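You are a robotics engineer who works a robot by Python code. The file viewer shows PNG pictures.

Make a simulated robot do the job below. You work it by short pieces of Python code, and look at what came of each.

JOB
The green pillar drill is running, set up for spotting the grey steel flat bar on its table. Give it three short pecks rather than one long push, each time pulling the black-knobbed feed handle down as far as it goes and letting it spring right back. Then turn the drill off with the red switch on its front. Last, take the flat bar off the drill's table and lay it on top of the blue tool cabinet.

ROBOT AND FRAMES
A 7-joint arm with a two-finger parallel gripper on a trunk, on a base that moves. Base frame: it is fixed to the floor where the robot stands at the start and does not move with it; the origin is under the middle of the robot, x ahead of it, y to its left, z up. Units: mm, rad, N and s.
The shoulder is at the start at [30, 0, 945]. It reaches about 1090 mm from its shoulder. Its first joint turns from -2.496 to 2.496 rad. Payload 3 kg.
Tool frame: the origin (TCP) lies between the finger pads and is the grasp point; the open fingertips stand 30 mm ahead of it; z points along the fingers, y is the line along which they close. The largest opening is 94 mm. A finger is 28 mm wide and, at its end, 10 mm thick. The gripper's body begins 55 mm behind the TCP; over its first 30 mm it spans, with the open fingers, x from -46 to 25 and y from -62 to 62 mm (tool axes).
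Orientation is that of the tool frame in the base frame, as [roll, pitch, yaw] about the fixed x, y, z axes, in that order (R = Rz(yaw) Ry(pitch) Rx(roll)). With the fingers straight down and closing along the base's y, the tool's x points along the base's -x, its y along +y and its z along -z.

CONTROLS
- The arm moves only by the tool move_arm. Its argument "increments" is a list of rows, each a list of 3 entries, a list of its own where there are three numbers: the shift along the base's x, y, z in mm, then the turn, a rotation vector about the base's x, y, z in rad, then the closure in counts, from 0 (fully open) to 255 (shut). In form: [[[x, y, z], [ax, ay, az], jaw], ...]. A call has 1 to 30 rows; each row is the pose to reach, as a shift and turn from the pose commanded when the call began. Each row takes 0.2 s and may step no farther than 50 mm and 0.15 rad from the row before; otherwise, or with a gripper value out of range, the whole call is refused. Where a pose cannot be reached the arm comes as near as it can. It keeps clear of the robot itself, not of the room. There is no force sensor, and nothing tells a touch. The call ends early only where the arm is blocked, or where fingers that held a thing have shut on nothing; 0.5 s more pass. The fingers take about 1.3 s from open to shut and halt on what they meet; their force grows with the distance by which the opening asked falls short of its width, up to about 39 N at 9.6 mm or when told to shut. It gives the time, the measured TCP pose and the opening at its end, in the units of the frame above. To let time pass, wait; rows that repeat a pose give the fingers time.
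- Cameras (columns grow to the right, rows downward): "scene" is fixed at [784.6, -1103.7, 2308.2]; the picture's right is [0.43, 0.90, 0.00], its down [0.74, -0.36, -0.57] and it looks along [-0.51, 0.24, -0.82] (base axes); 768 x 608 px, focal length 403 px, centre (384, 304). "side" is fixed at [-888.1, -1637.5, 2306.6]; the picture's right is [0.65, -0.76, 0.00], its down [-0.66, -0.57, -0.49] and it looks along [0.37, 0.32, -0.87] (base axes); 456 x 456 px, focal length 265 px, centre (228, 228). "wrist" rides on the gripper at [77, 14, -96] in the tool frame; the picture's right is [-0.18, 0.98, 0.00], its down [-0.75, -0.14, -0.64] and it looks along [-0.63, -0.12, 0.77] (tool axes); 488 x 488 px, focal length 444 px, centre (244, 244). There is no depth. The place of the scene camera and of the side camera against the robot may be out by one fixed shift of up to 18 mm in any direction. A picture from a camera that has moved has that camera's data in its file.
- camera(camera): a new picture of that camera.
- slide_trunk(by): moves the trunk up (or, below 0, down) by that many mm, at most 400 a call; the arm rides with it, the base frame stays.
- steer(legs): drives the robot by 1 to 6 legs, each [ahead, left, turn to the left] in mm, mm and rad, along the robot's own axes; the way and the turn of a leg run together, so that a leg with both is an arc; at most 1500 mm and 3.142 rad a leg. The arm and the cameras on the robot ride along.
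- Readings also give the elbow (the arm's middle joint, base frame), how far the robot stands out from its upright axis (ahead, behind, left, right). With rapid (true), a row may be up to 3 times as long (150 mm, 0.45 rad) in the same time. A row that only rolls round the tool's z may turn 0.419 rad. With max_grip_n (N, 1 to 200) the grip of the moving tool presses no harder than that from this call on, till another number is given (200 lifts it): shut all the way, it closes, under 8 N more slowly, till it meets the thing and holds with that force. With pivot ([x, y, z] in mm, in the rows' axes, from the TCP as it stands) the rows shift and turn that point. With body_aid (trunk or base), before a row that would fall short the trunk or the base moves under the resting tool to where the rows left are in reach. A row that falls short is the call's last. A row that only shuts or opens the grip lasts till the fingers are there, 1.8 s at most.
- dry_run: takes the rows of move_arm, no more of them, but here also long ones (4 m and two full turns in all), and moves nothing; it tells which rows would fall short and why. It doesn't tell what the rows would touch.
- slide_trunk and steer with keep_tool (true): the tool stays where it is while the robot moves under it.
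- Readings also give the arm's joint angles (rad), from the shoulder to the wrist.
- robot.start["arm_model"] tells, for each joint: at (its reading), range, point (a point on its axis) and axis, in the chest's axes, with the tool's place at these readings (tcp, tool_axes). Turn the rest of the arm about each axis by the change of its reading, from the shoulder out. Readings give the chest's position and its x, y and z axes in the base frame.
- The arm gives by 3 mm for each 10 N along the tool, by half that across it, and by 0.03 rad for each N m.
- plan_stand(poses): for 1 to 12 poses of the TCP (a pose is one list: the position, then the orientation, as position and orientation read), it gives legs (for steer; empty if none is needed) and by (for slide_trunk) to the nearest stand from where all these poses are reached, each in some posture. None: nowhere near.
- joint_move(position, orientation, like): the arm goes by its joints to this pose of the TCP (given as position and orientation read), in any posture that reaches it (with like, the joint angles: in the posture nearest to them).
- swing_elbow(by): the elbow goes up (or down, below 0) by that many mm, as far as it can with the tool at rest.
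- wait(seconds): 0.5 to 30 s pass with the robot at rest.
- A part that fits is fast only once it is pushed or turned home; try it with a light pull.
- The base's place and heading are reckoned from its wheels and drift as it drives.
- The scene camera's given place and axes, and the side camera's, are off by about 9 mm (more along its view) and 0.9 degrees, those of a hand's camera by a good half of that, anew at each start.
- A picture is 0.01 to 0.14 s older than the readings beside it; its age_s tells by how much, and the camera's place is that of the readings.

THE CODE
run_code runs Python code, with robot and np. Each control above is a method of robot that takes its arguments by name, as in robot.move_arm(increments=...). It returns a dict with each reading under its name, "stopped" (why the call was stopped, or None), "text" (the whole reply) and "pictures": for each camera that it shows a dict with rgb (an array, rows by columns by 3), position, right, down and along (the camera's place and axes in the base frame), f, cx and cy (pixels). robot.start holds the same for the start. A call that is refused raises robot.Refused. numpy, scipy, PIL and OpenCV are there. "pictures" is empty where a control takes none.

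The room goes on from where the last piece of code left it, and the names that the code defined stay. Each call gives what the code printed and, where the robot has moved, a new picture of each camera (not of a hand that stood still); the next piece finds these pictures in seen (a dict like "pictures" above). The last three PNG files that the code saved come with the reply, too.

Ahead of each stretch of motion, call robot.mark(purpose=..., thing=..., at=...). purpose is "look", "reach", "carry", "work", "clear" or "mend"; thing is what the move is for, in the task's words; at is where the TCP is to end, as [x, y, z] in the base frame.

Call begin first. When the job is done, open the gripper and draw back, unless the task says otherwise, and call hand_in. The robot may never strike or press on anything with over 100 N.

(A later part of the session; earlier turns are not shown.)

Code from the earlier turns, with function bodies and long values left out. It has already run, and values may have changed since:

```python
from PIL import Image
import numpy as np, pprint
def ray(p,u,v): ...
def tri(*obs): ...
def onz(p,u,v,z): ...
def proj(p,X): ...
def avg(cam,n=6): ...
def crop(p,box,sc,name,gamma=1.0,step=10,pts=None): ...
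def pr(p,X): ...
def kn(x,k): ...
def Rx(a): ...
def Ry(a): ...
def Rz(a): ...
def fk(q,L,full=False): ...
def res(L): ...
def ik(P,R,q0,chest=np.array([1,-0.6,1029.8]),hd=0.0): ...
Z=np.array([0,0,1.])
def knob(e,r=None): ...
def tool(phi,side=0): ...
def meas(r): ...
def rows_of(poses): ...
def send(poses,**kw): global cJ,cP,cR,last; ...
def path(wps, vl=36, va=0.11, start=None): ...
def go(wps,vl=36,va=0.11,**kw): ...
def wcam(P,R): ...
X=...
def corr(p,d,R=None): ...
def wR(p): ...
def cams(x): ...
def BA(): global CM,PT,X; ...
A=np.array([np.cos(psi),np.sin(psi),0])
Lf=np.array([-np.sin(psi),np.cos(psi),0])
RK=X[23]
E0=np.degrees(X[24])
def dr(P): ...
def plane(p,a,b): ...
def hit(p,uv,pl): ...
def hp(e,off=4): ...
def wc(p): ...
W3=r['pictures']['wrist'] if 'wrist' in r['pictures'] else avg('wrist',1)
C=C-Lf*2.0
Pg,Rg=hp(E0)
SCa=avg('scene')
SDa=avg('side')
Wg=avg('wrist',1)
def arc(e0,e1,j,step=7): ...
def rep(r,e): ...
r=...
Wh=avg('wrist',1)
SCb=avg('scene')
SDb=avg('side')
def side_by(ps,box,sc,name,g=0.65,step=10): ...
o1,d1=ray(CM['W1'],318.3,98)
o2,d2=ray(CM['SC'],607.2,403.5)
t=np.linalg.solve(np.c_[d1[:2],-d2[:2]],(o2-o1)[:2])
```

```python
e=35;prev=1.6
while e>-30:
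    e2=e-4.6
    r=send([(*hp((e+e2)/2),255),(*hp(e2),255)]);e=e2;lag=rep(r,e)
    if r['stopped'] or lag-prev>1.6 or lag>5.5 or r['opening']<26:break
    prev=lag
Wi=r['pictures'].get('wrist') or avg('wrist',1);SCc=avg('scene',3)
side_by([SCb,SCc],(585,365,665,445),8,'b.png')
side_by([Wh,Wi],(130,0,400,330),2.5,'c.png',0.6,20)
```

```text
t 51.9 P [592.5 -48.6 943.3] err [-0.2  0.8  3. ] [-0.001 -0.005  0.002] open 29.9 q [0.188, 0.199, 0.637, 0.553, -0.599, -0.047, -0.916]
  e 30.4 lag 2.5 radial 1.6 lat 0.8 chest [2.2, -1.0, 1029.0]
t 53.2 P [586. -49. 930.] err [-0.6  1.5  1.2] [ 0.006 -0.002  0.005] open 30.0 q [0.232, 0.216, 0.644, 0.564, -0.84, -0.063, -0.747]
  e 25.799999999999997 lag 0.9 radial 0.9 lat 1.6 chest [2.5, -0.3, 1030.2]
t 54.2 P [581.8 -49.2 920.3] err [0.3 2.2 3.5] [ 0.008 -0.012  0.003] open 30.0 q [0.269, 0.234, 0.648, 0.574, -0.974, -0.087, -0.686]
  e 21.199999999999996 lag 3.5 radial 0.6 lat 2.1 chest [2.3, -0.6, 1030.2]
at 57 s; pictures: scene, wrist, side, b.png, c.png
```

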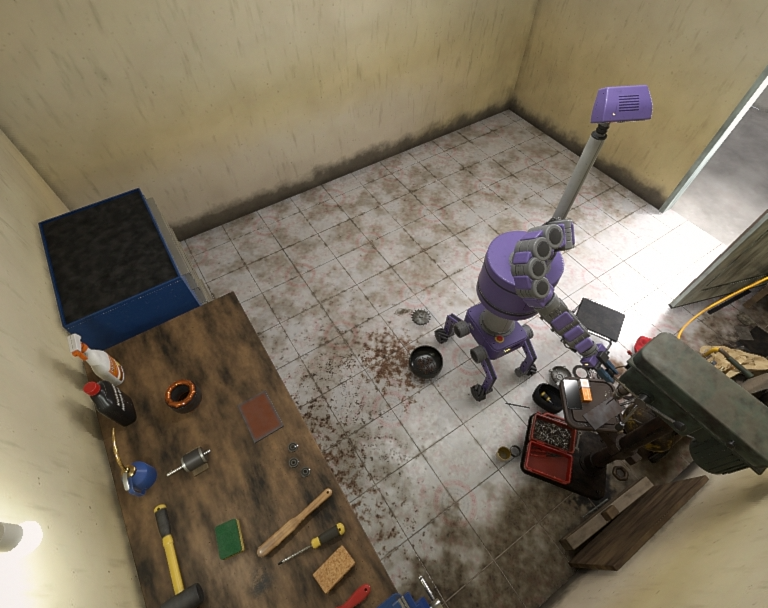

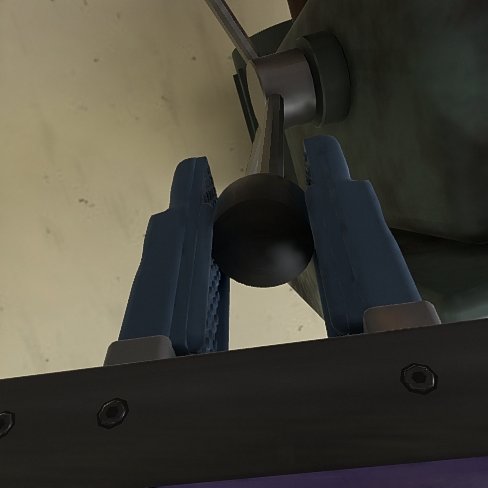

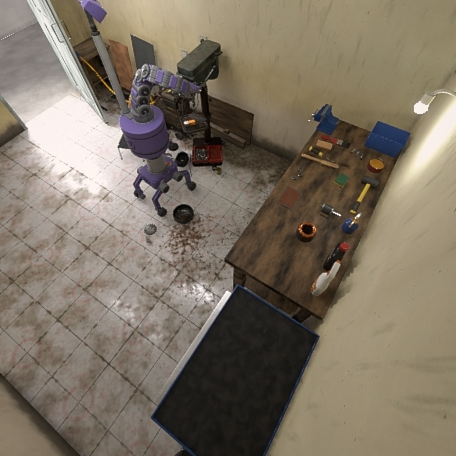

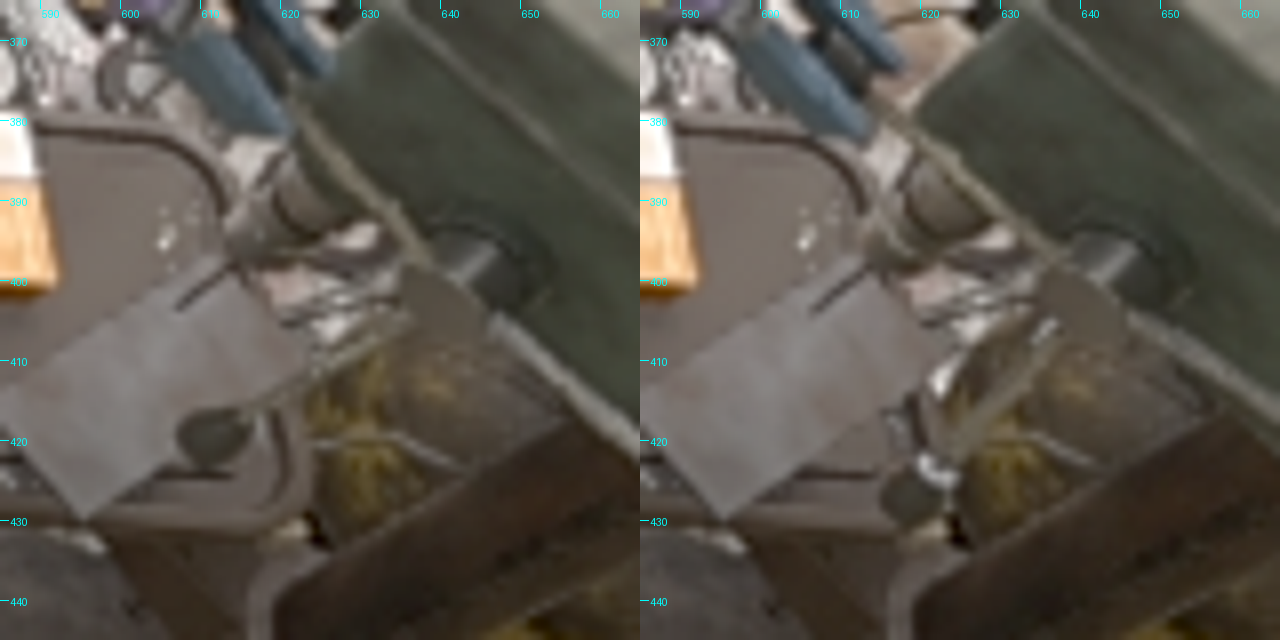

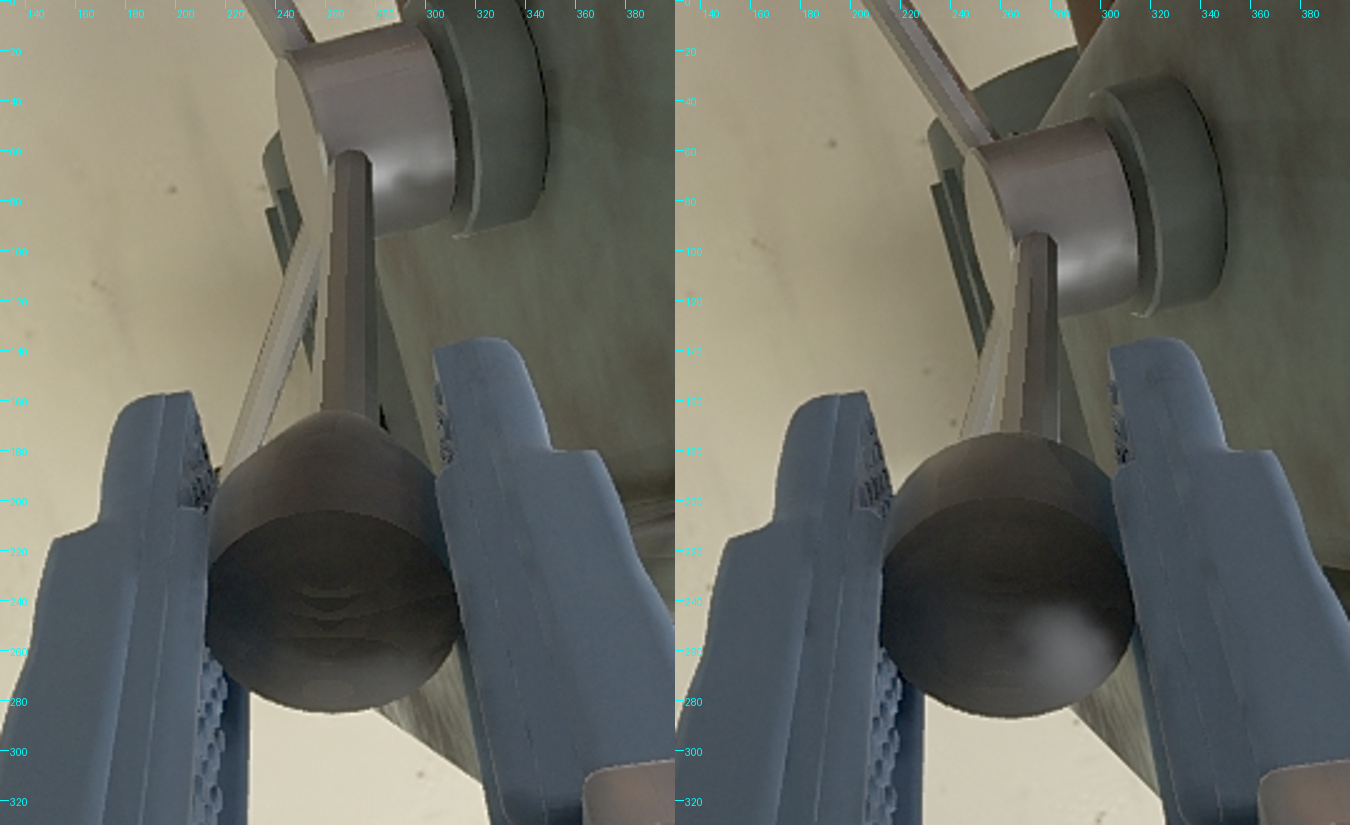

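```python
def kedge(p):
    g=np.asarray(p['rgb'],float).mean(2)[265:345,246:256].mean(1);d=np.abs(g[3:]-g[:-3]);i=d.argmax();return 266.5+i,round(d[i])
k0=kedge(Wi)[0];print(k0)
while e>-30:
    e2=e-4.6
    r=send([(*hp((e+e2)/2),255),(*hp(e2),255)]);e=e2;lag=rep(r,e)
    Wj=r['pictures'].get('wrist') or avg('wrist',1);k=kedge(Wj);print('  edge',k)
    if r['stopped'] or lag>5.5 or r['opening']<26 or k[0]-k0>6:break
    k0=k[0]
SCd=avg('scene',3)
side_by([SCc,SCd],(585,365,665,445),8,'b.png')
side_by([Wi,Wj],(130,0,400,330),2.5,'c.png',0.6,20)
```

```text
285.5
t 59.4 P [576.  -49.2 905.6] err [-1.3  3.   1.1] [ 0.006 -0.001  0.006] open 29.8 q [0.298, 0.257, 0.632, 0.581, -1.098, -0.113, -0.607]
  e 16.599999999999994 lag 0.9 radial 1.1 lat 3.1 chest [2.5, -0.2, 1030.5]
  edge (np.float64(287.5), 160)
t 61.0 P [572.4 -50.4 893.4] err [-1.7  2.3  1.6] [ 0.007 -0.004  0.008] open 29.8 q [0.318, 0.281, 0.604, 0.583, -1.21, -0.15, -0.525]
  e 11.999999999999995 lag 1.3 radial 1.6 lat 2.6 chest [2.3, -1.6, 1034.0]
  edge (np.float64(288.5), 119)
t 62.6 P [571.4 -51.9 882.3] err [-0.5  1.2  3.3] [ 0.007 -0.007  0.008] open 29.8 q [0.349, 0.298, 0.536, 0.585, -1.25, -0.199, -0.45]
  e 7.399999999999995 lag 3.3 radial 0.7 lat 1.3 chest [2.6, -1.5, 1031.4]
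  edge (np.float64(288.5), 62)
t 64.2 P [570.4 -52.4 867.4] err [-0.3  0.9  1.4] [ 0.008 -0.006  0.01 ] open 29.9 q [0.358, 0.325, 0.487, 0.579, -1.286, -0.244, -0.4]
  e 2.7999999999999954 lag 1.4 radial 0.2 lat 1.0 chest [1.9, -2.3, 1037.0]
  edge (np.float64(323.5), 104)
at 66 s; pictures: scene, wrist, side, b.png, c.png
```

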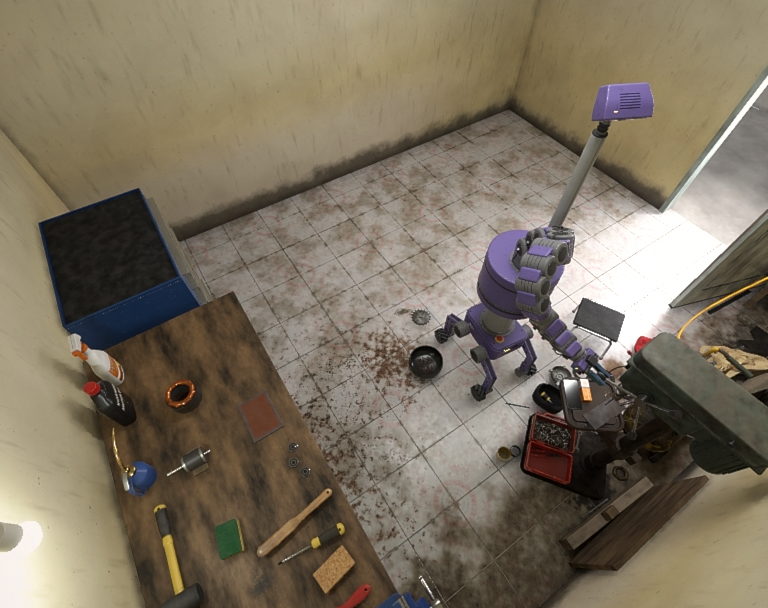

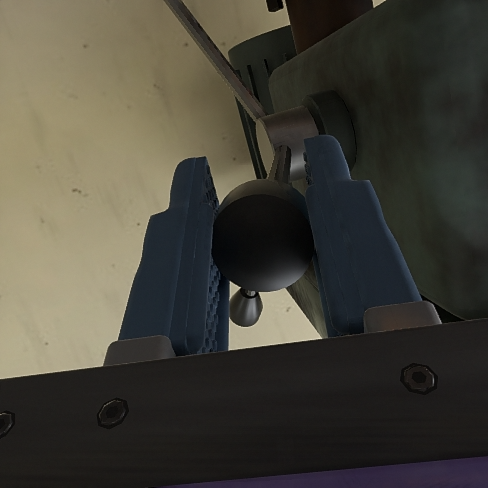

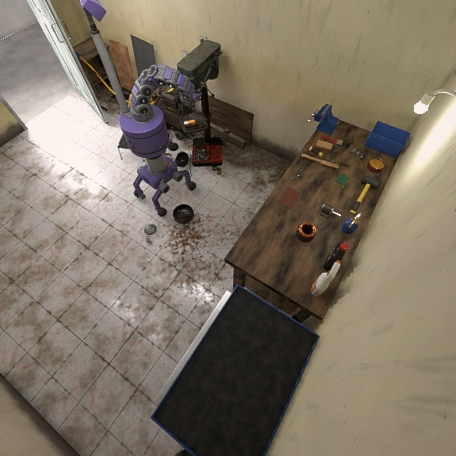

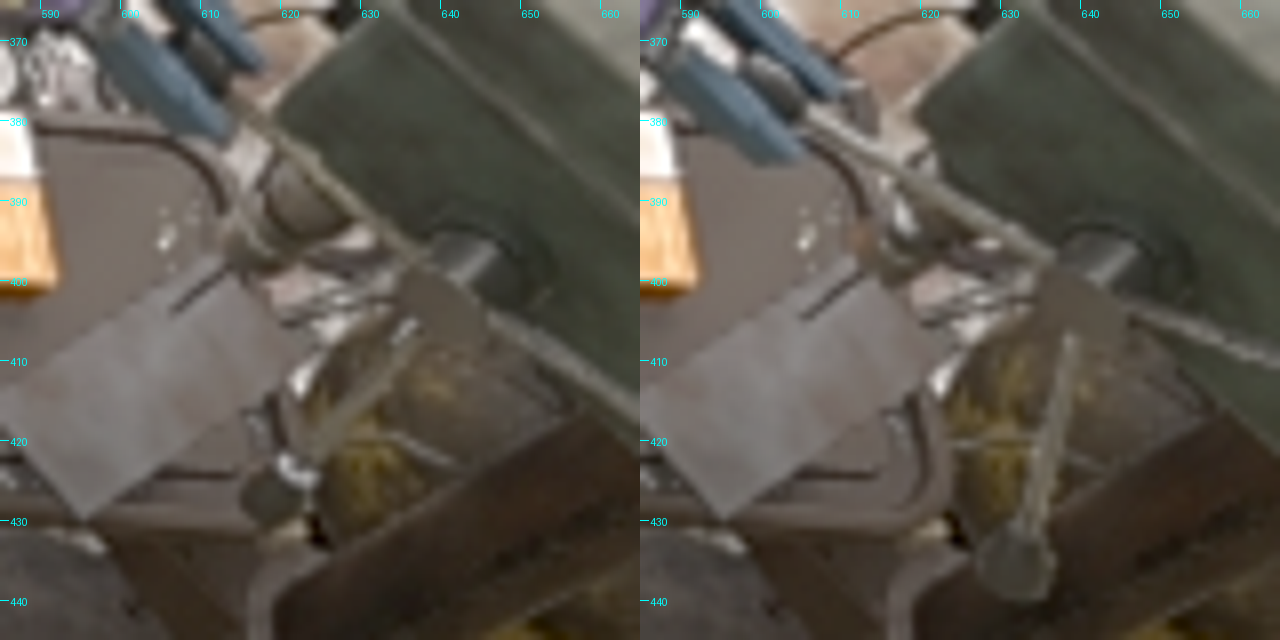

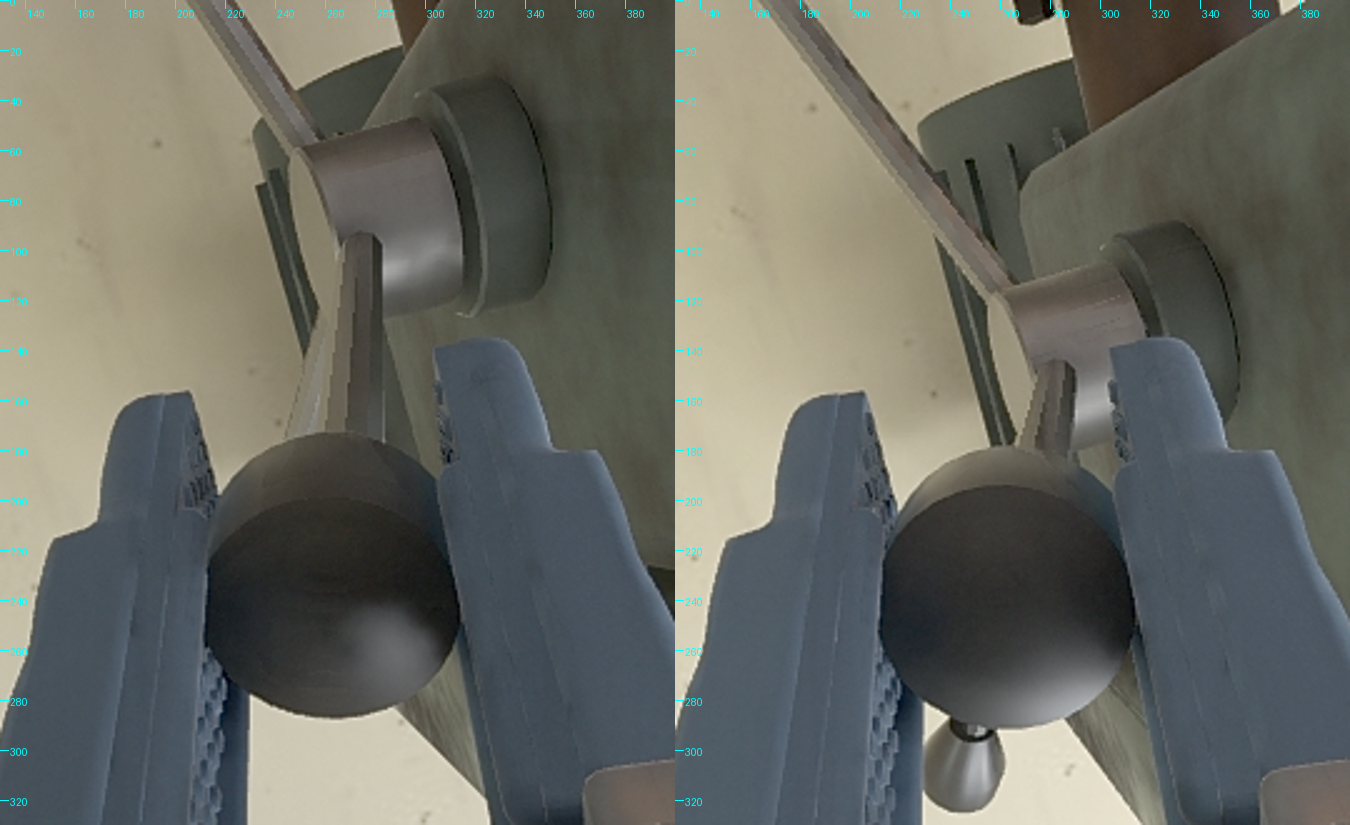

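```python
def kedge(p):
    g=np.asarray(p['rgb'],float).mean(2)[275:340,267:275].mean(1);d=np.abs(g[3:]-g[:-3]);i=d.argmax();return 276.5+i,round(d[i])
k0=kedge(Wj)[0];print(k0);Wi=Wj
while e>-33:
    e2=e-4.6
    r=send([(*hp((e+e2)/2),255),(*hp(e2),255)]);e=e2;lag=rep(r,e)
    Wp=Wj;Wj=r['pictures'].get('wrist') or avg('wrist',1);k=kedge(Wj);print('  edge',k)
    if r['stopped'] or lag>5.5 or r['opening']<26 or k[0]-k0>6:break
    k0=k[0]
SCe=avg('scene',3)
side_by([SCd,SCe],(585,365,675,455),7,'b.png')
side_by([Wp,Wj],(130,0,400,330),2.5,'c.png',0.6,20)
```

```text
290.5
t 69.1 P [570.5 -50.8 854.9] err [-0.1  2.6  2. ] [ 0.009 -0.004  0.013] open 29.7 q [0.36, 0.346, 0.468, 0.574, -1.314, -0.278, -0.394]
  e -1.8000000000000043 lag 2.0 radial -0.5 lat 2.5 chest [2.3, -1.9, 1037.0]
  edge (np.float64(291.5), 125)
t 70.7 P [571.3 -52.8 840.7] err [-0.1  0.4  0.9] [ 0.007 -0.009  0.011] open 29.7 q [0.358, 0.37, 0.445, 0.565, -1.344, -0.318, -0.382]
  e -6.400000000000004 lag 0.9 radial -0.1 lat 0.4 chest [1.8, -1.2, 1036.9]
  edge (np.float64(292.5), 115)
t 72.1 P [572.  -50.4 830.4] err [-1.3  2.5  3.5] [ 0.008 -0.008  0.005] open 29.7 q [0.346, 0.391, 0.431, 0.555, -1.36, -0.351, -0.374]
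  e -11.000000000000004 lag 3.6 radial 0.1 lat 2.7 chest [1.5, -1.0, 1036.8]
  edge (np.float64(292.5), 117)
t 73.6 P [576.1 -50.6 816.9] err [-0.1  1.8  2.8] [ 0.006 -0.005  0.01 ] open 29.7 q [0.328, 0.414, 0.414, 0.541, -1.372, -0.384, -0.354]
  e -15.600000000000003 lag 2.6 radial -1.0 lat 1.7 chest [1.4, -1.1, 1036.9]
  edge (np.float64(336.5), 84)
at 76 s; pictures: scene, wrist, side, b.png, c.png
```

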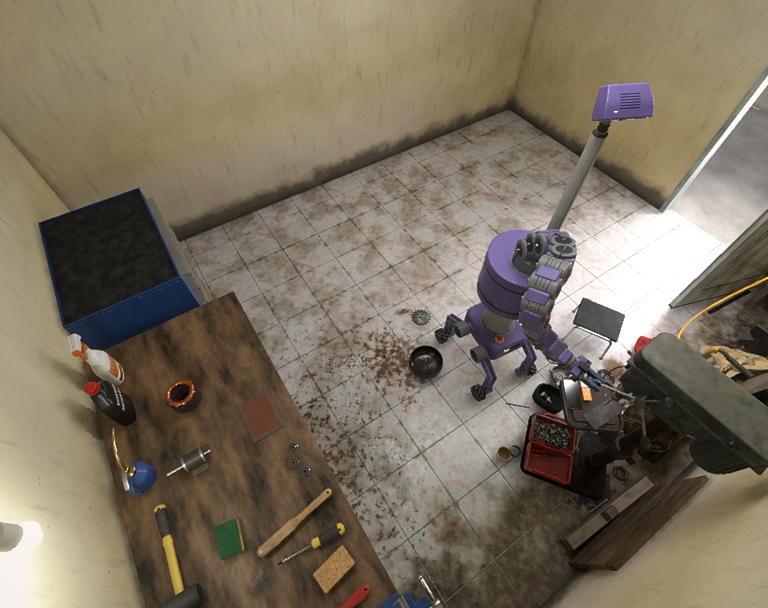

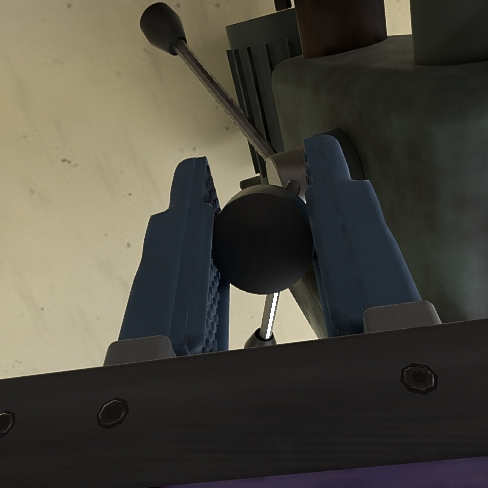

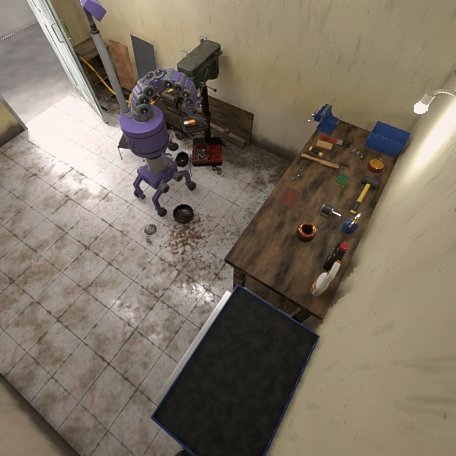

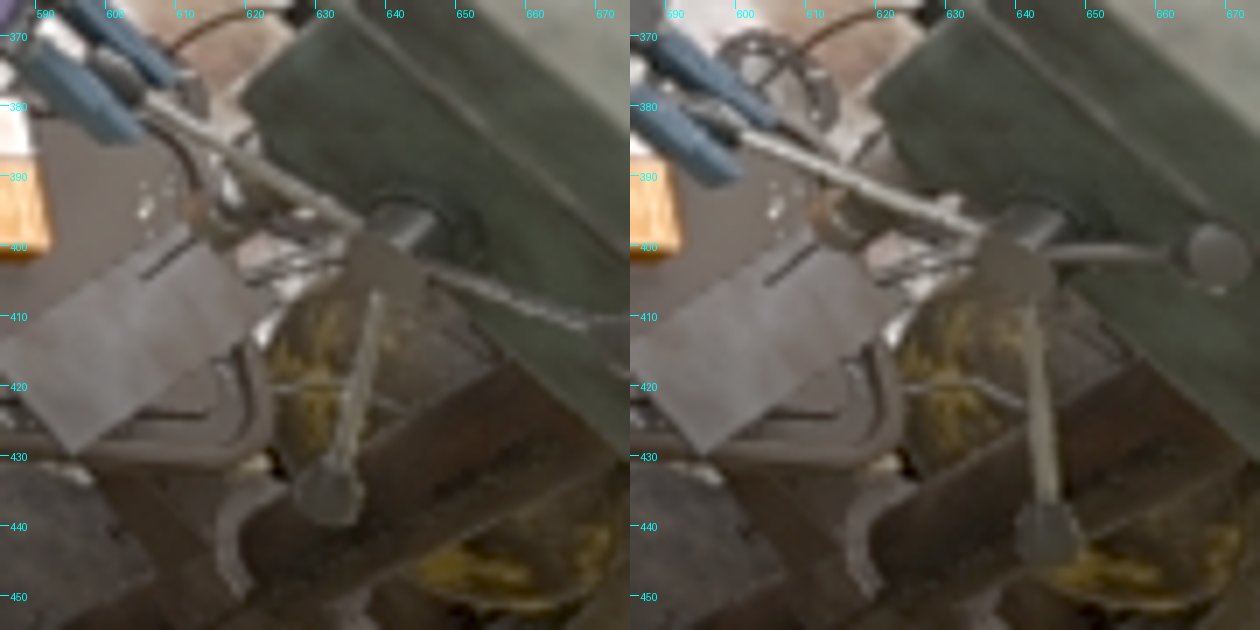

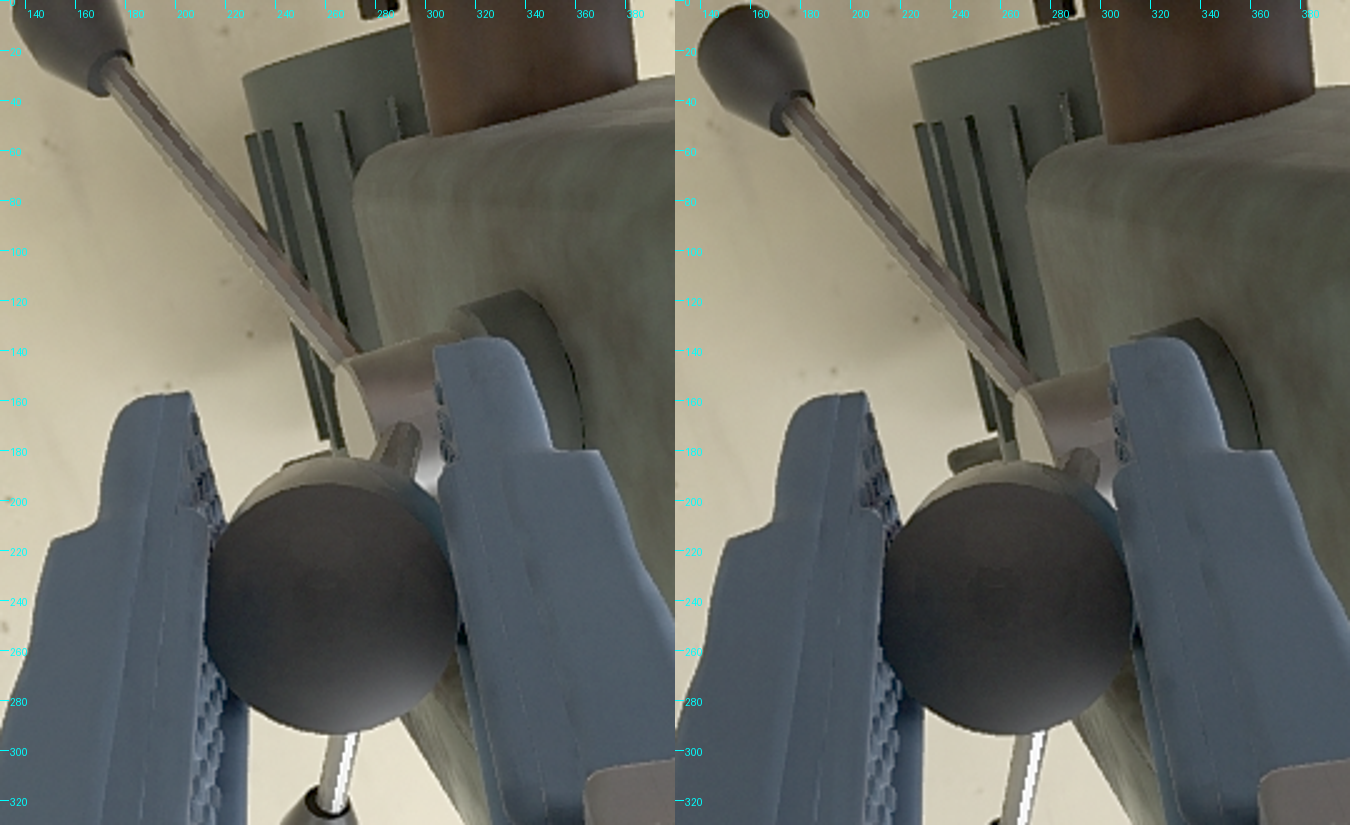

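```python
def kedge(p):
    g=np.asarray(p['rgb'],float).mean(2)[270:345,246:256].mean(1);return 270+int(np.argmax(g>125))
k0=kedge(Wj);print(k0)
while e>-42:
    e2=e-4.6
    r=send([(*hp((e+e2)/2),255),(*hp(e2),255)]);e=e2;lag=rep(r,e)
    Wp=Wj;Wj=r['pictures'].get('wrist') or avg('wrist',1);k=kedge(Wj);print('  edge',k)
    if r['stopped'] or lag>5.8 or r['opening']<26 or k-k0>6:break
    k0=k
SCf=avg('scene',3)
side_by([SCe,SCf],(585,365,675,455),7,'b.png')
side_by([Wp,Wj],(130,0,400,330),2.5,'c.png',0.6,20)
```

```text
293
t 78.5 P [579.9 -50.  804.8] err [-0.2  1.7  3.2] [ 0.007 -0.005  0.011] open 29.7 q [0.304, 0.435, 0.4, 0.527, -1.377, -0.417, -0.333]
  e -20.200000000000003 lag 2.9 radial -1.2 lat 1.7 chest [1.5, -1.2, 1036.9]
  edge 293
t 80.0 P [584.2 -49.7 793.8] err [-0.7  1.1  4.3] [ 0.009 -0.005  0.012] open 29.7 q [0.276, 0.457, 0.386, 0.51, -1.37, -0.45, -0.307]
  e -24.800000000000004 lag 4.1 radial -1.3 lat 1.2 chest [2.0, -0.9, 1037.3]
  edge 293
t 81.6 P [589.6 -48.1 780.7] err [-1.1  1.7  2.9] [ 0.009 -0.005  0.013] open 29.7 q [0.239, 0.48, 0.374, 0.49, -1.354, -0.483, -0.279]
  e -29.400000000000006 lag 2.9 radial -0.7 lat 1.8 chest [1.9, -1.0, 1037.3]
  edge 293
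t 83.1 P [598.4 -46.8 768.8] err [1.  1.7 2.1] [ 0.008 -0.008  0.015] open 29.7 q [0.201, 0.503, 0.36, 0.468, -1.326, -0.517, -0.243]
  e -34.00000000000001 lag 1.0 radial -2.3 lat 1.5 chest [3.3, -1.0, 1036.7]
  edge 292
t 84.6 P [605.1 -46.1 759.7] err [0.2 1.1 3.6] [ 0.005 -0.012  0.011] open 29.8 q [0.164, 0.524, 0.349, 0.45, -1.286, -0.546, -0.215]
  e -38.60000000000001 lag 2.6 radial -2.6 lat 1.0 chest [3.2, -1.1, 1036.7]
  edge 292
t 86.2 P [612.1 -45.5 749.3] err [-1.1  0.2  3.1] [ 0.005 -0.007  0.017] open 29.7 q [0.136, 0.538, 0.337, 0.435, -1.244, -0.557, -0.176]
  e -43.20000000000001 lag 3.0 radial -1.3 lat 0.4 chest [2.9, -0.8, 1036.7]
  edge 291
at 88 s; pictures: scene, wrist, side, b.png, c.png
```

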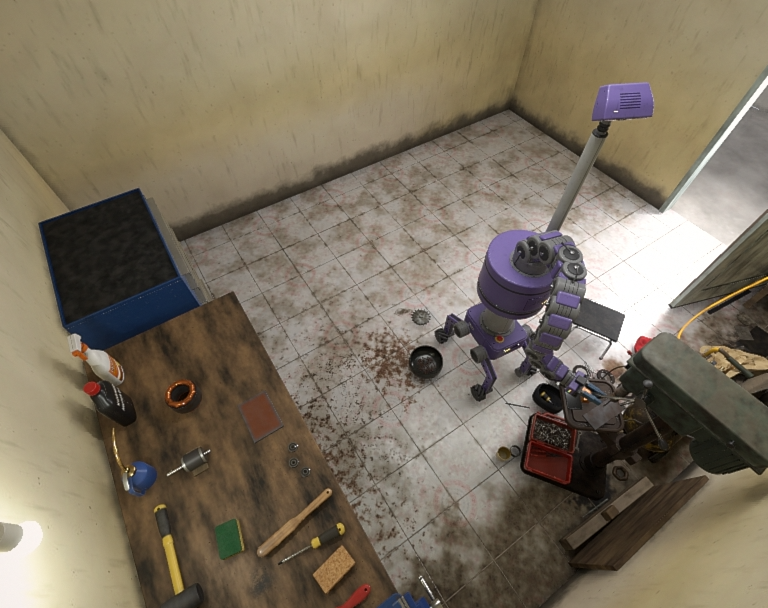

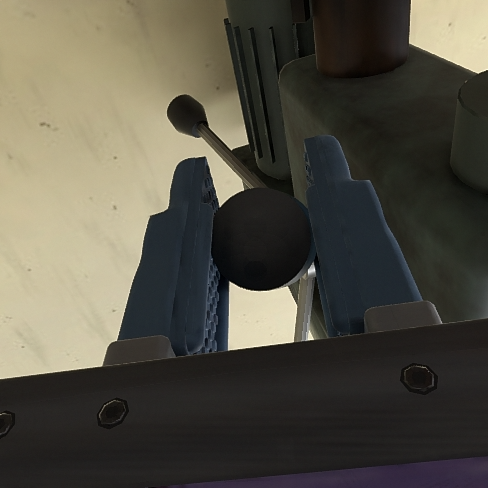

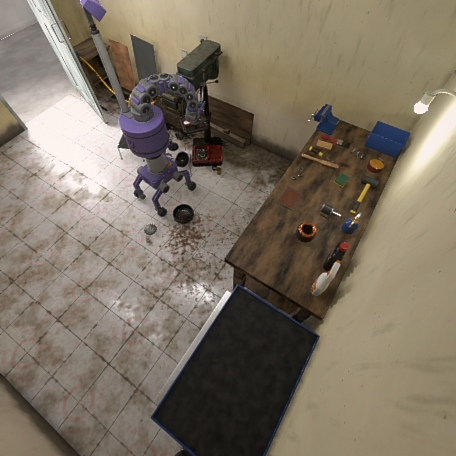

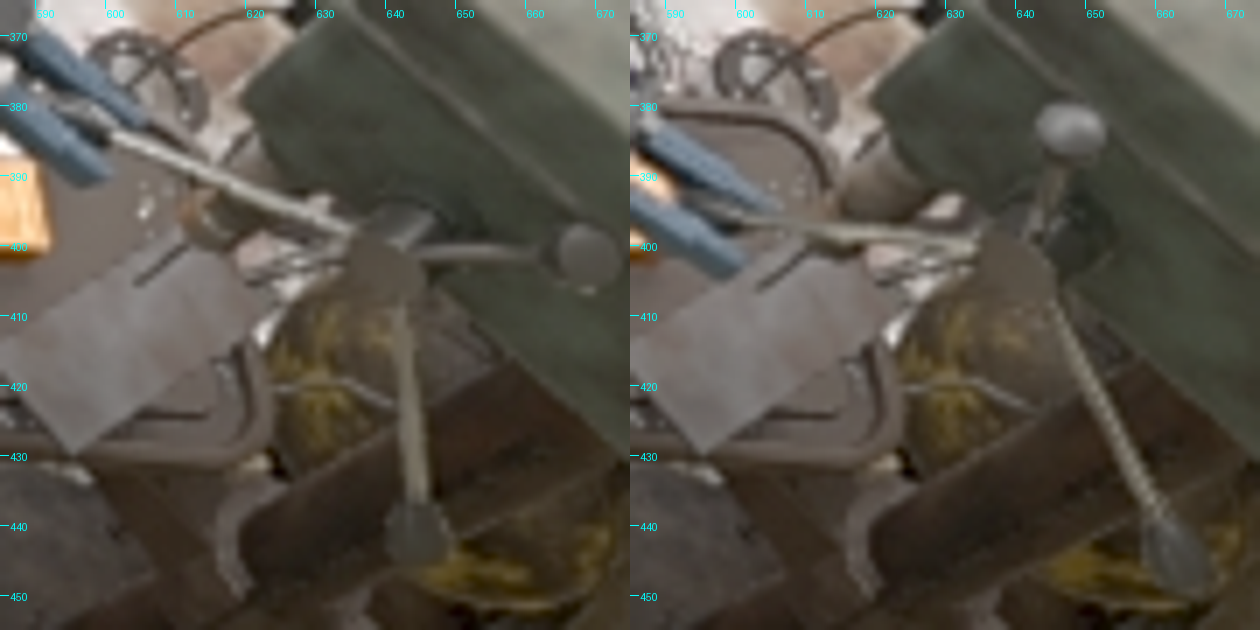

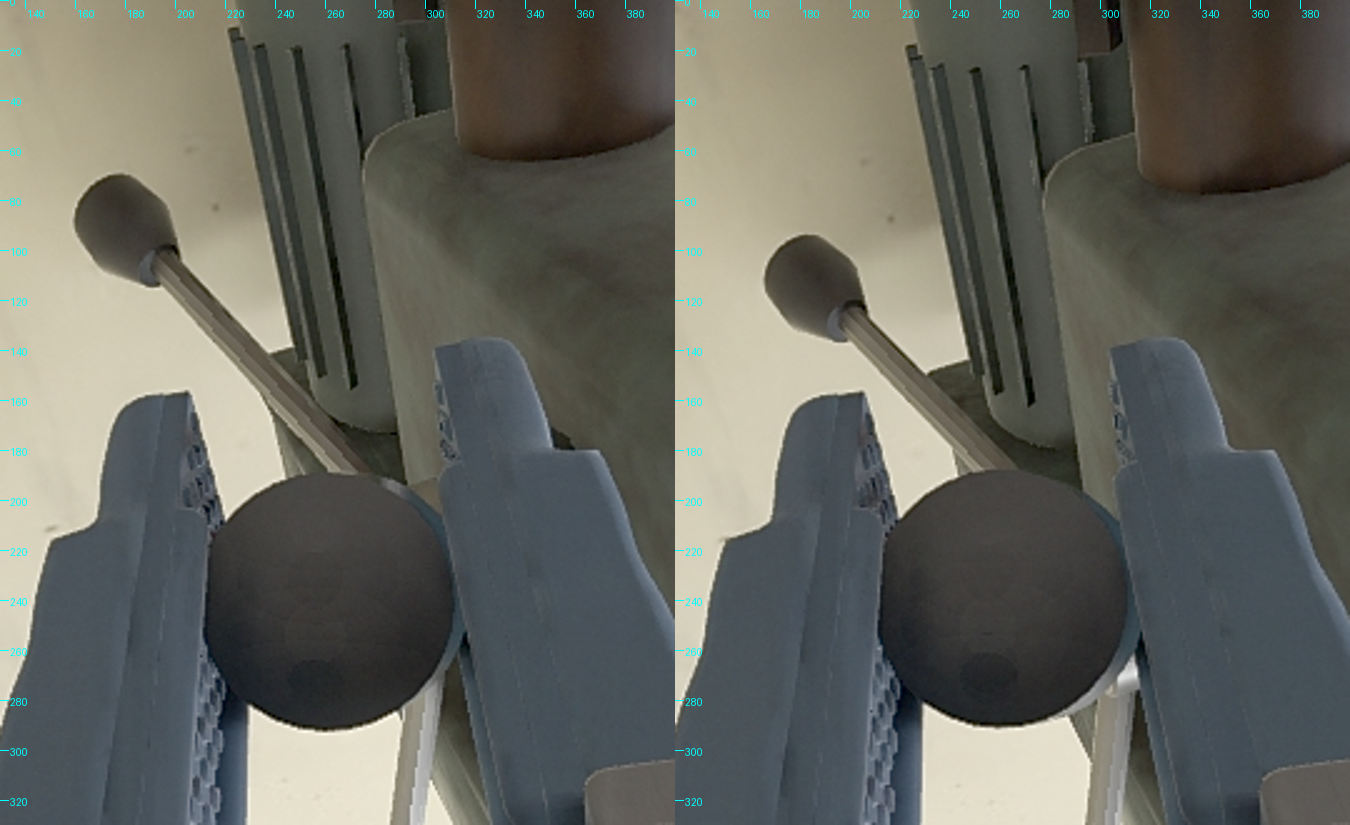

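```python
w=wc(Wj)
# held knob from its apparent size, the others from both cameras
o,d=ray(wc(Wg),263,237);k_top=o+d*29.1*443.5/101.5
o,d=ray(w,264,239);k_now=o+d*29.1*443.5/99.5
k_b=tri((w,184.5,113.5),(CM['SC'],663.3,445.3));print(dr(k_top),dr(k_now),dr(k_b[0]),k_b[1],'model',dr(knob(E0)),dr(knob(e+1)),dr(knob(e+1-120)))
print('hub',dr(tri((CM['W1'],276.6,241.7),(wc(Wh),251,57),(wc(Wi),265,149),(CM['SC'],639.8,403))[0]),C)
def hp(e,off=4):
    phi=np.interp(e,[-110,-40,0,E0,80],[0,0,22,48,54]);R=tool(phi,13)@Rz(np.radians(np.interp(e,[-100,-43],[10,0])))
    return knob(e,RK-np.interp(e,[-60,-43],[2,0]))-R[:,2]*off,R
q=np.array(r['joint angles'])
for ee in (-50,-60,-70,-80,-90,-100):
    P,R=hp(ee);q,er=ik(P,R,q,np.array(r['chest position']));sp=C+Lf*34-knob(ee);print(ee,P.round(),q.round(2),round(er,1),'y.spoke',round(R[:,1]@sp/np.linalg.norm(sp),3))
print(robot.dry_run(increments=rows_of(arc(e,-100,255)))['text'])
```

```text
[ -68.4    0.3 1003.6] [-116.1    0.8  752.5] [149.9  -2.1 815.9] [1.8, 1.8] model [ -69.3   -0.  1002.1] [-119.4   -0.   748.3] [153.5   0.  807.3]
hub [ -0.3  38.2 857. ] [732.53527166 -23.31187414 856.55918835]
-50 [627. -43. 734.] [ 0.09  0.55  0.32  0.41 -1.15 -0.56 -0.1 ] 0.0 y.spoke 0.076
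-60 [651. -39. 719.] [ 0.05  0.57  0.29  0.38 -1.04 -0.56  0.02] 0.0 y.spoke 0.135
-70 [675. -35. 707.] [ 0.02  0.59  0.26  0.35 -0.93 -0.55  0.13] 0.0 y.spoke 0.201
-80 [702. -30. 700.] [ 0.01  0.6   0.23  0.32 -0.85 -0.54  0.23] 0.0 y.spoke 0.271
-90 [729. -25. 697.] [ 0.    0.62  0.2   0.29 -0.78 -0.51  0.33] 0.0 y.spoke 0.339
-100 [756. -20. 700.] [ 0.    0.63  0.17  0.26 -0.74 -0.49  0.42] 0.0 y.spoke 0.403
every row is in reach
at 91 s; pictures: scene, wrist, side
```

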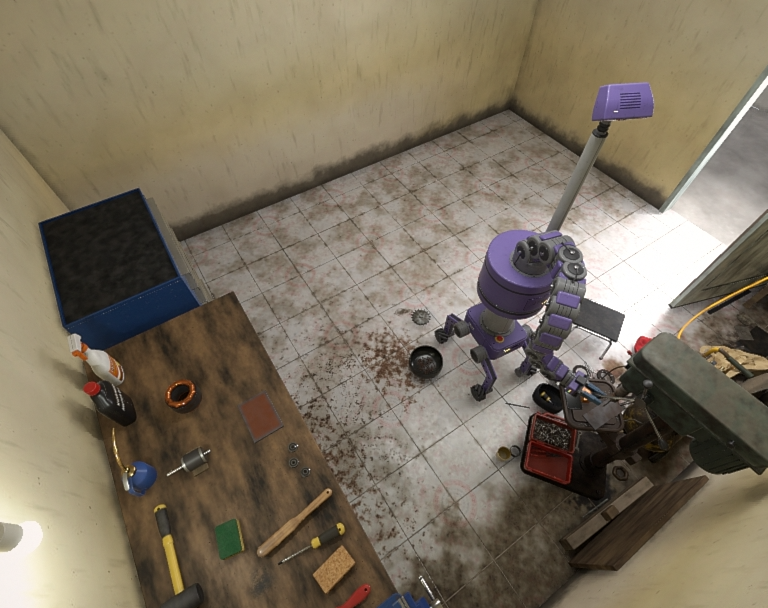

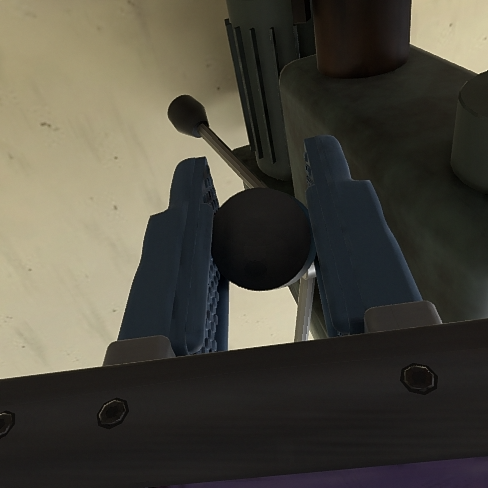

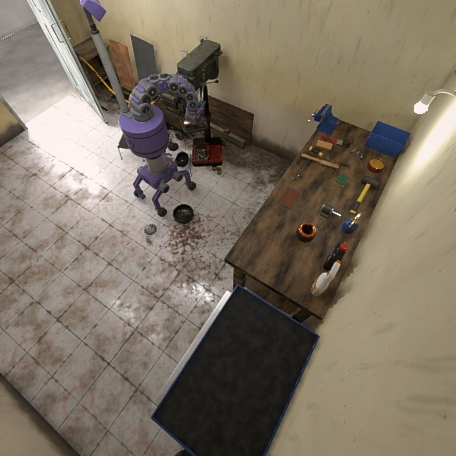

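```python
def hp(e,off=4):
    phi=np.interp(e,[-110,-40,0,E0,80],[0,0,22,48,54]);R=tool(phi,13)@Rz(np.radians(np.interp(e,[-100,-43],[-12,0])))
    return knob(e,RK-np.interp(e,[-55,0],[3,0]))-R[:,2]*off,R
k0=kedge(Wj);print(k0)
while e>-78:
    e2=e-4.2
    r=send([(*hp((e+e2)/2),255),(*hp(e2),255)]);e=e2;lag=rep(r,e)
    Wp=Wj;Wj=r['pictures'].get('wrist') or avg('wrist',1);k=kedge(Wj);print('  edge',k)
    if r['stopped'] or lag>6.3 or r['opening']<26 or k-k0>6:break
    k0=k
SCg=avg('scene',3)
side_by([SCf,SCg],(585,365,685,455),7,'b.png')
side_by([Wp,Wj],(130,0,400,330),2.5,'c.png',0.6,20)
```

```text
291
t 93.4 P [620.3 -42.5 743.3] err [-2.9  1.4  3.5] [ 0.009 -0.009  0.013] open 30.2 q [0.112, 0.546, 0.33, 0.422, -1.201, -0.562, -0.159]
  e -47.40000000000001 lag 4.3 radial -0.8 lat 1.9 chest [3.0, -1.2, 1036.6]
  edge 289
t 95.0 P [629.4 -41.9 734.7] err [-2.6  0.4  2.3] [ 0.006 -0.006  0.01 ] open 30.2 q [0.087, 0.553, 0.321, 0.412, -1.155, -0.564, -0.143]
  e -51.600000000000016 lag 3.4 radial -0.2 lat 0.9 chest [3.1, -1.2, 1036.6]
  edge 287
t 96.5 P [638.  -40.  727.7] err [-3.4  0.6  2. ] [ 0.011 -0.005  0.01 ] open 30.2 q [0.066, 0.562, 0.311, 0.4, -1.11, -0.565, -0.12]
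  e -55.80000000000002 lag 3.7 radial 0.2 lat 1.2 chest [3.0, -1.3, 1036.7]
  edge 289
t 98.1 P [647.6 -38.1 721. ] err [-3.4  0.8  1.4] [ 0.004 -0.005  0.012] open 30.2 q [0.045, 0.569, 0.3, 0.387, -1.063, -0.564, -0.105]
  e -60.00000000000002 lag 3.5 radial 0.4 lat 1.4 chest [2.9, -1.2, 1036.6]
  edge 290
t 99.7 P [658.6 -35.4 716.8] err [-2.5  1.7  2.7] [ 0.007 -0.007  0.006] open 30.2 q [0.031, 0.578, 0.288, 0.375, -1.019, -0.562, -0.082]
  e -64.20000000000002 lag 3.1 radial -1.4 lat 2.1 chest [3.1, -1.3, 1036.7]
  edge 291
t 101.2 P [668.5 -34.9 711.5] err [-3.   0.3  2. ] [ 0.006 -0.009  0.009] open 30.2 q [0.016, 0.585, 0.276, 0.361, -0.974, -0.56, -0.063]
  e -68.40000000000002 lag 3.5 radial -0.8 lat 0.8 chest [3.0, -1.4, 1036.7]
  edge 292
t 102.7 P [679.3 -33.4 709. ] err [-3.  -0.1  3.4] [ 0.005 -0.012  0.008] open 30.2 q [0.005, 0.592, 0.264, 0.349, -0.932, -0.555, -0.051]
  e -72.60000000000002 lag 3.9 radial -2.3 lat 0.4 chest [1.4, -0.9, 1037.4]
  edge 302
at 105 s; pictures: scene, wrist, side, b.png, c.png
```

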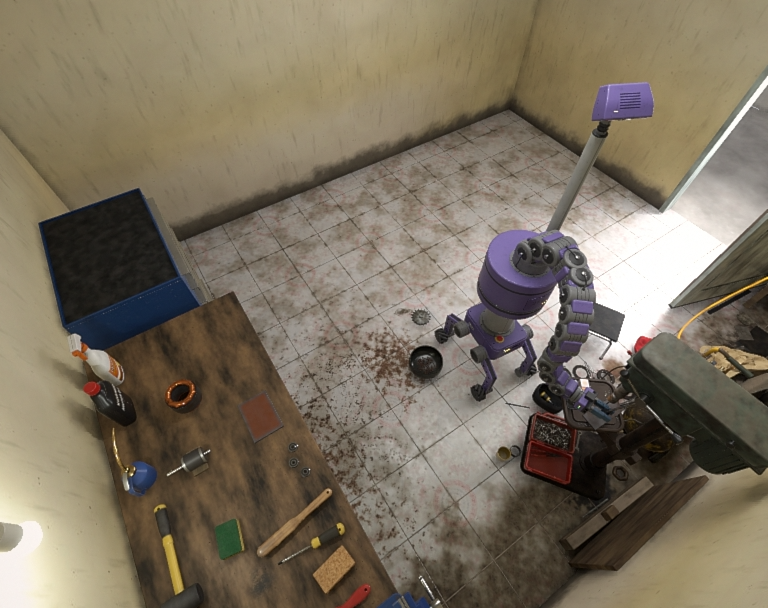

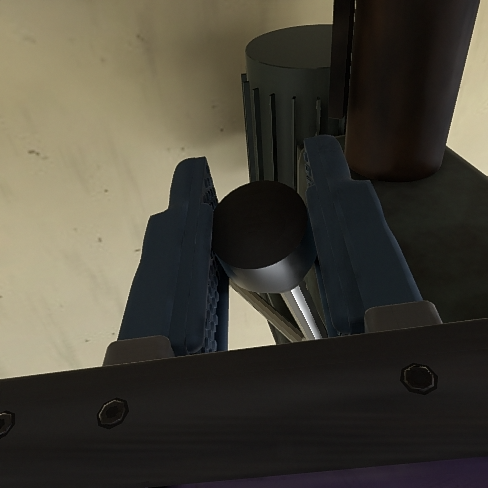

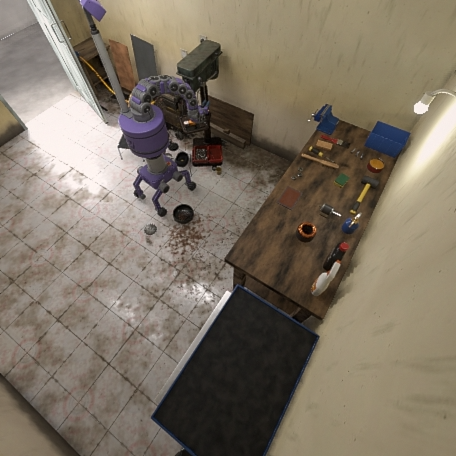

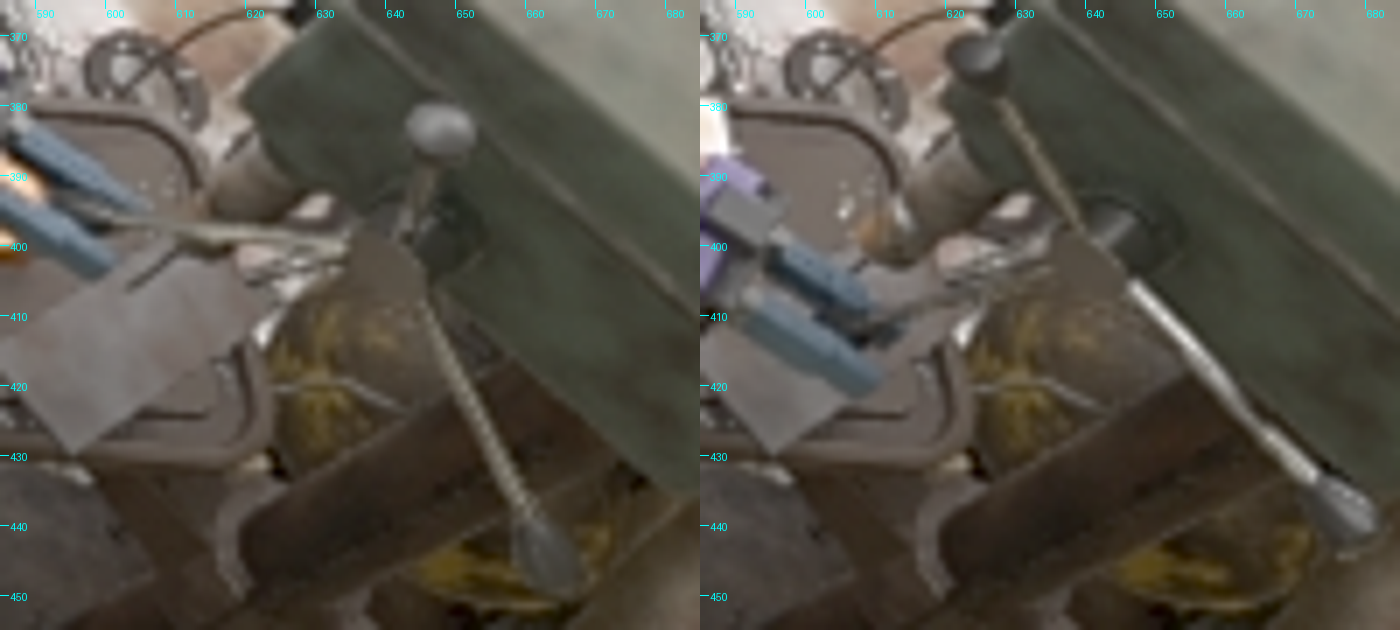

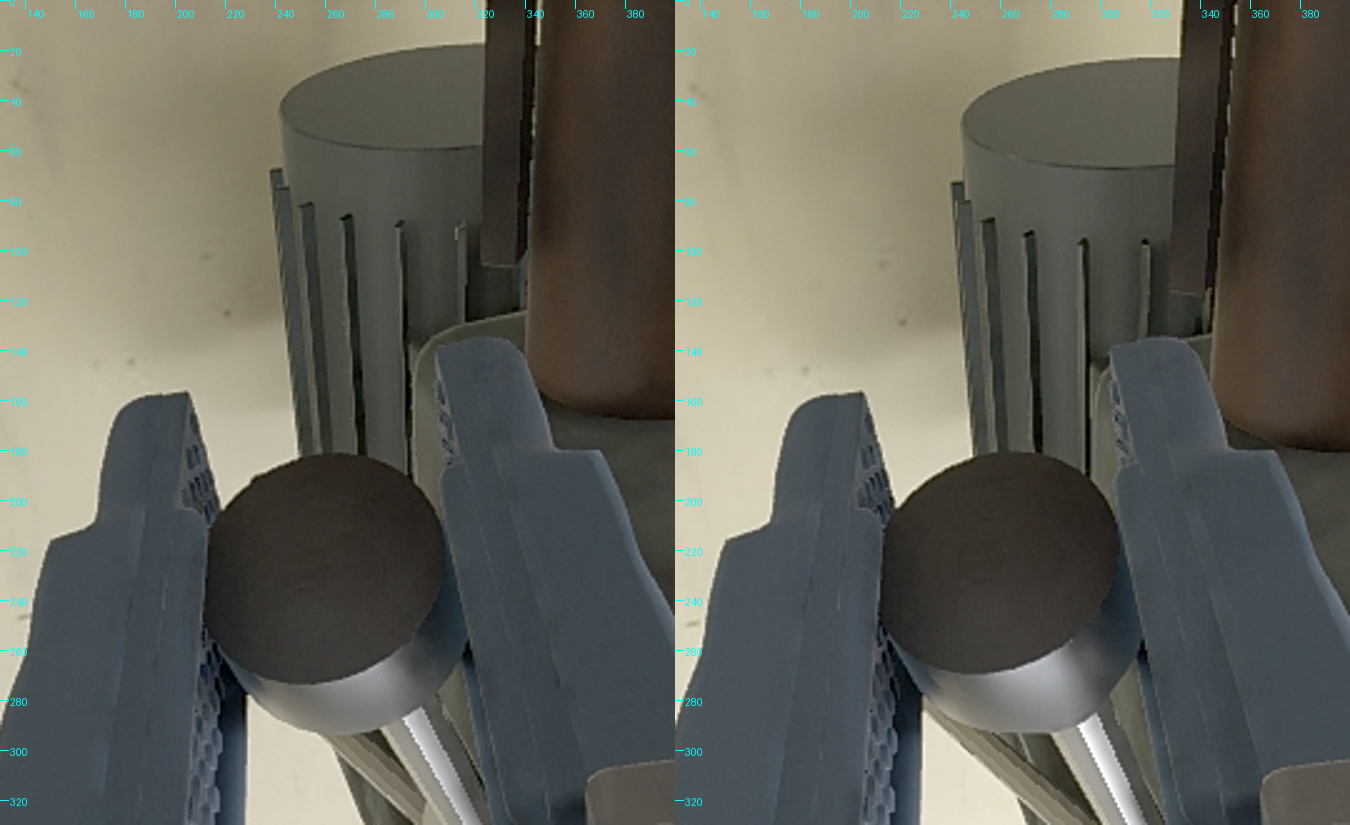

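```python
def kedge(p):
    g=np.asarray(p['rgb'],float).mean(2)[165:260,228:236].mean(1);return 165+int(np.argmax(g<70))
k0=kedge(Wj);print(k0)
while e>-100:
    e2=e-4.2
    r=send([(*hp((e+e2)/2),255),(*hp(e2),255)]);e=e2;lag=rep(r,e)
    Wp=Wj;Wj=r['pictures'].get('wrist') or avg('wrist',1);k=kedge(Wj);print('  edge',k)
    if r['stopped'] or lag>7 or r['opening']<26 or k-k0>6:break
    k0=k
SCh=avg('scene',3)
side_by([SCg,SCh],(585,355,695,455),6,'b.png')
side_by([Wp,Wj],(130,0,400,330),2.5,'c.png',0.6,20)
```

```text
192
t 107.5 P [690.  -31.2 705.8] err [-3.3  0.1  3.2] [ 0.004 -0.01   0.007] open 30.2 q [-0.003, 0.597, 0.251, 0.337, -0.895, -0.548, -0.035]
  e -76.80000000000003 lag 3.9 radial -2.4 lat 0.7 chest [1.4, -0.8, 1037.4]
  edge 191
t 108.9 P [699.8 -30.  703.3] err [-4.7 -0.7  3. ] [ 0.005 -0.01   0.004] open 30.2 q [-0.01, 0.602, 0.241, 0.325, -0.86, -0.541, -0.023]
  e -81.00000000000003 lag 5.2 radial -2.2 lat 0.1 chest [1.3, -0.8, 1037.4]
  edge 192
t 110.6 P [701.1 -29.9 702.6] err [-14.7  -2.7   3.7] [ 0.014 -0.014  0.002] open 30.2 q [-0.014, 0.607, 0.237, 0.319, -0.845, -0.541, -0.017]
  e -85.20000000000003 lag 15.2 radial -2.4 lat -0.0 chest [-2.7, -0.2, 1038.0]
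  edge 192
at 113 s; pictures: scene, wrist, side, b.png, c.png
```

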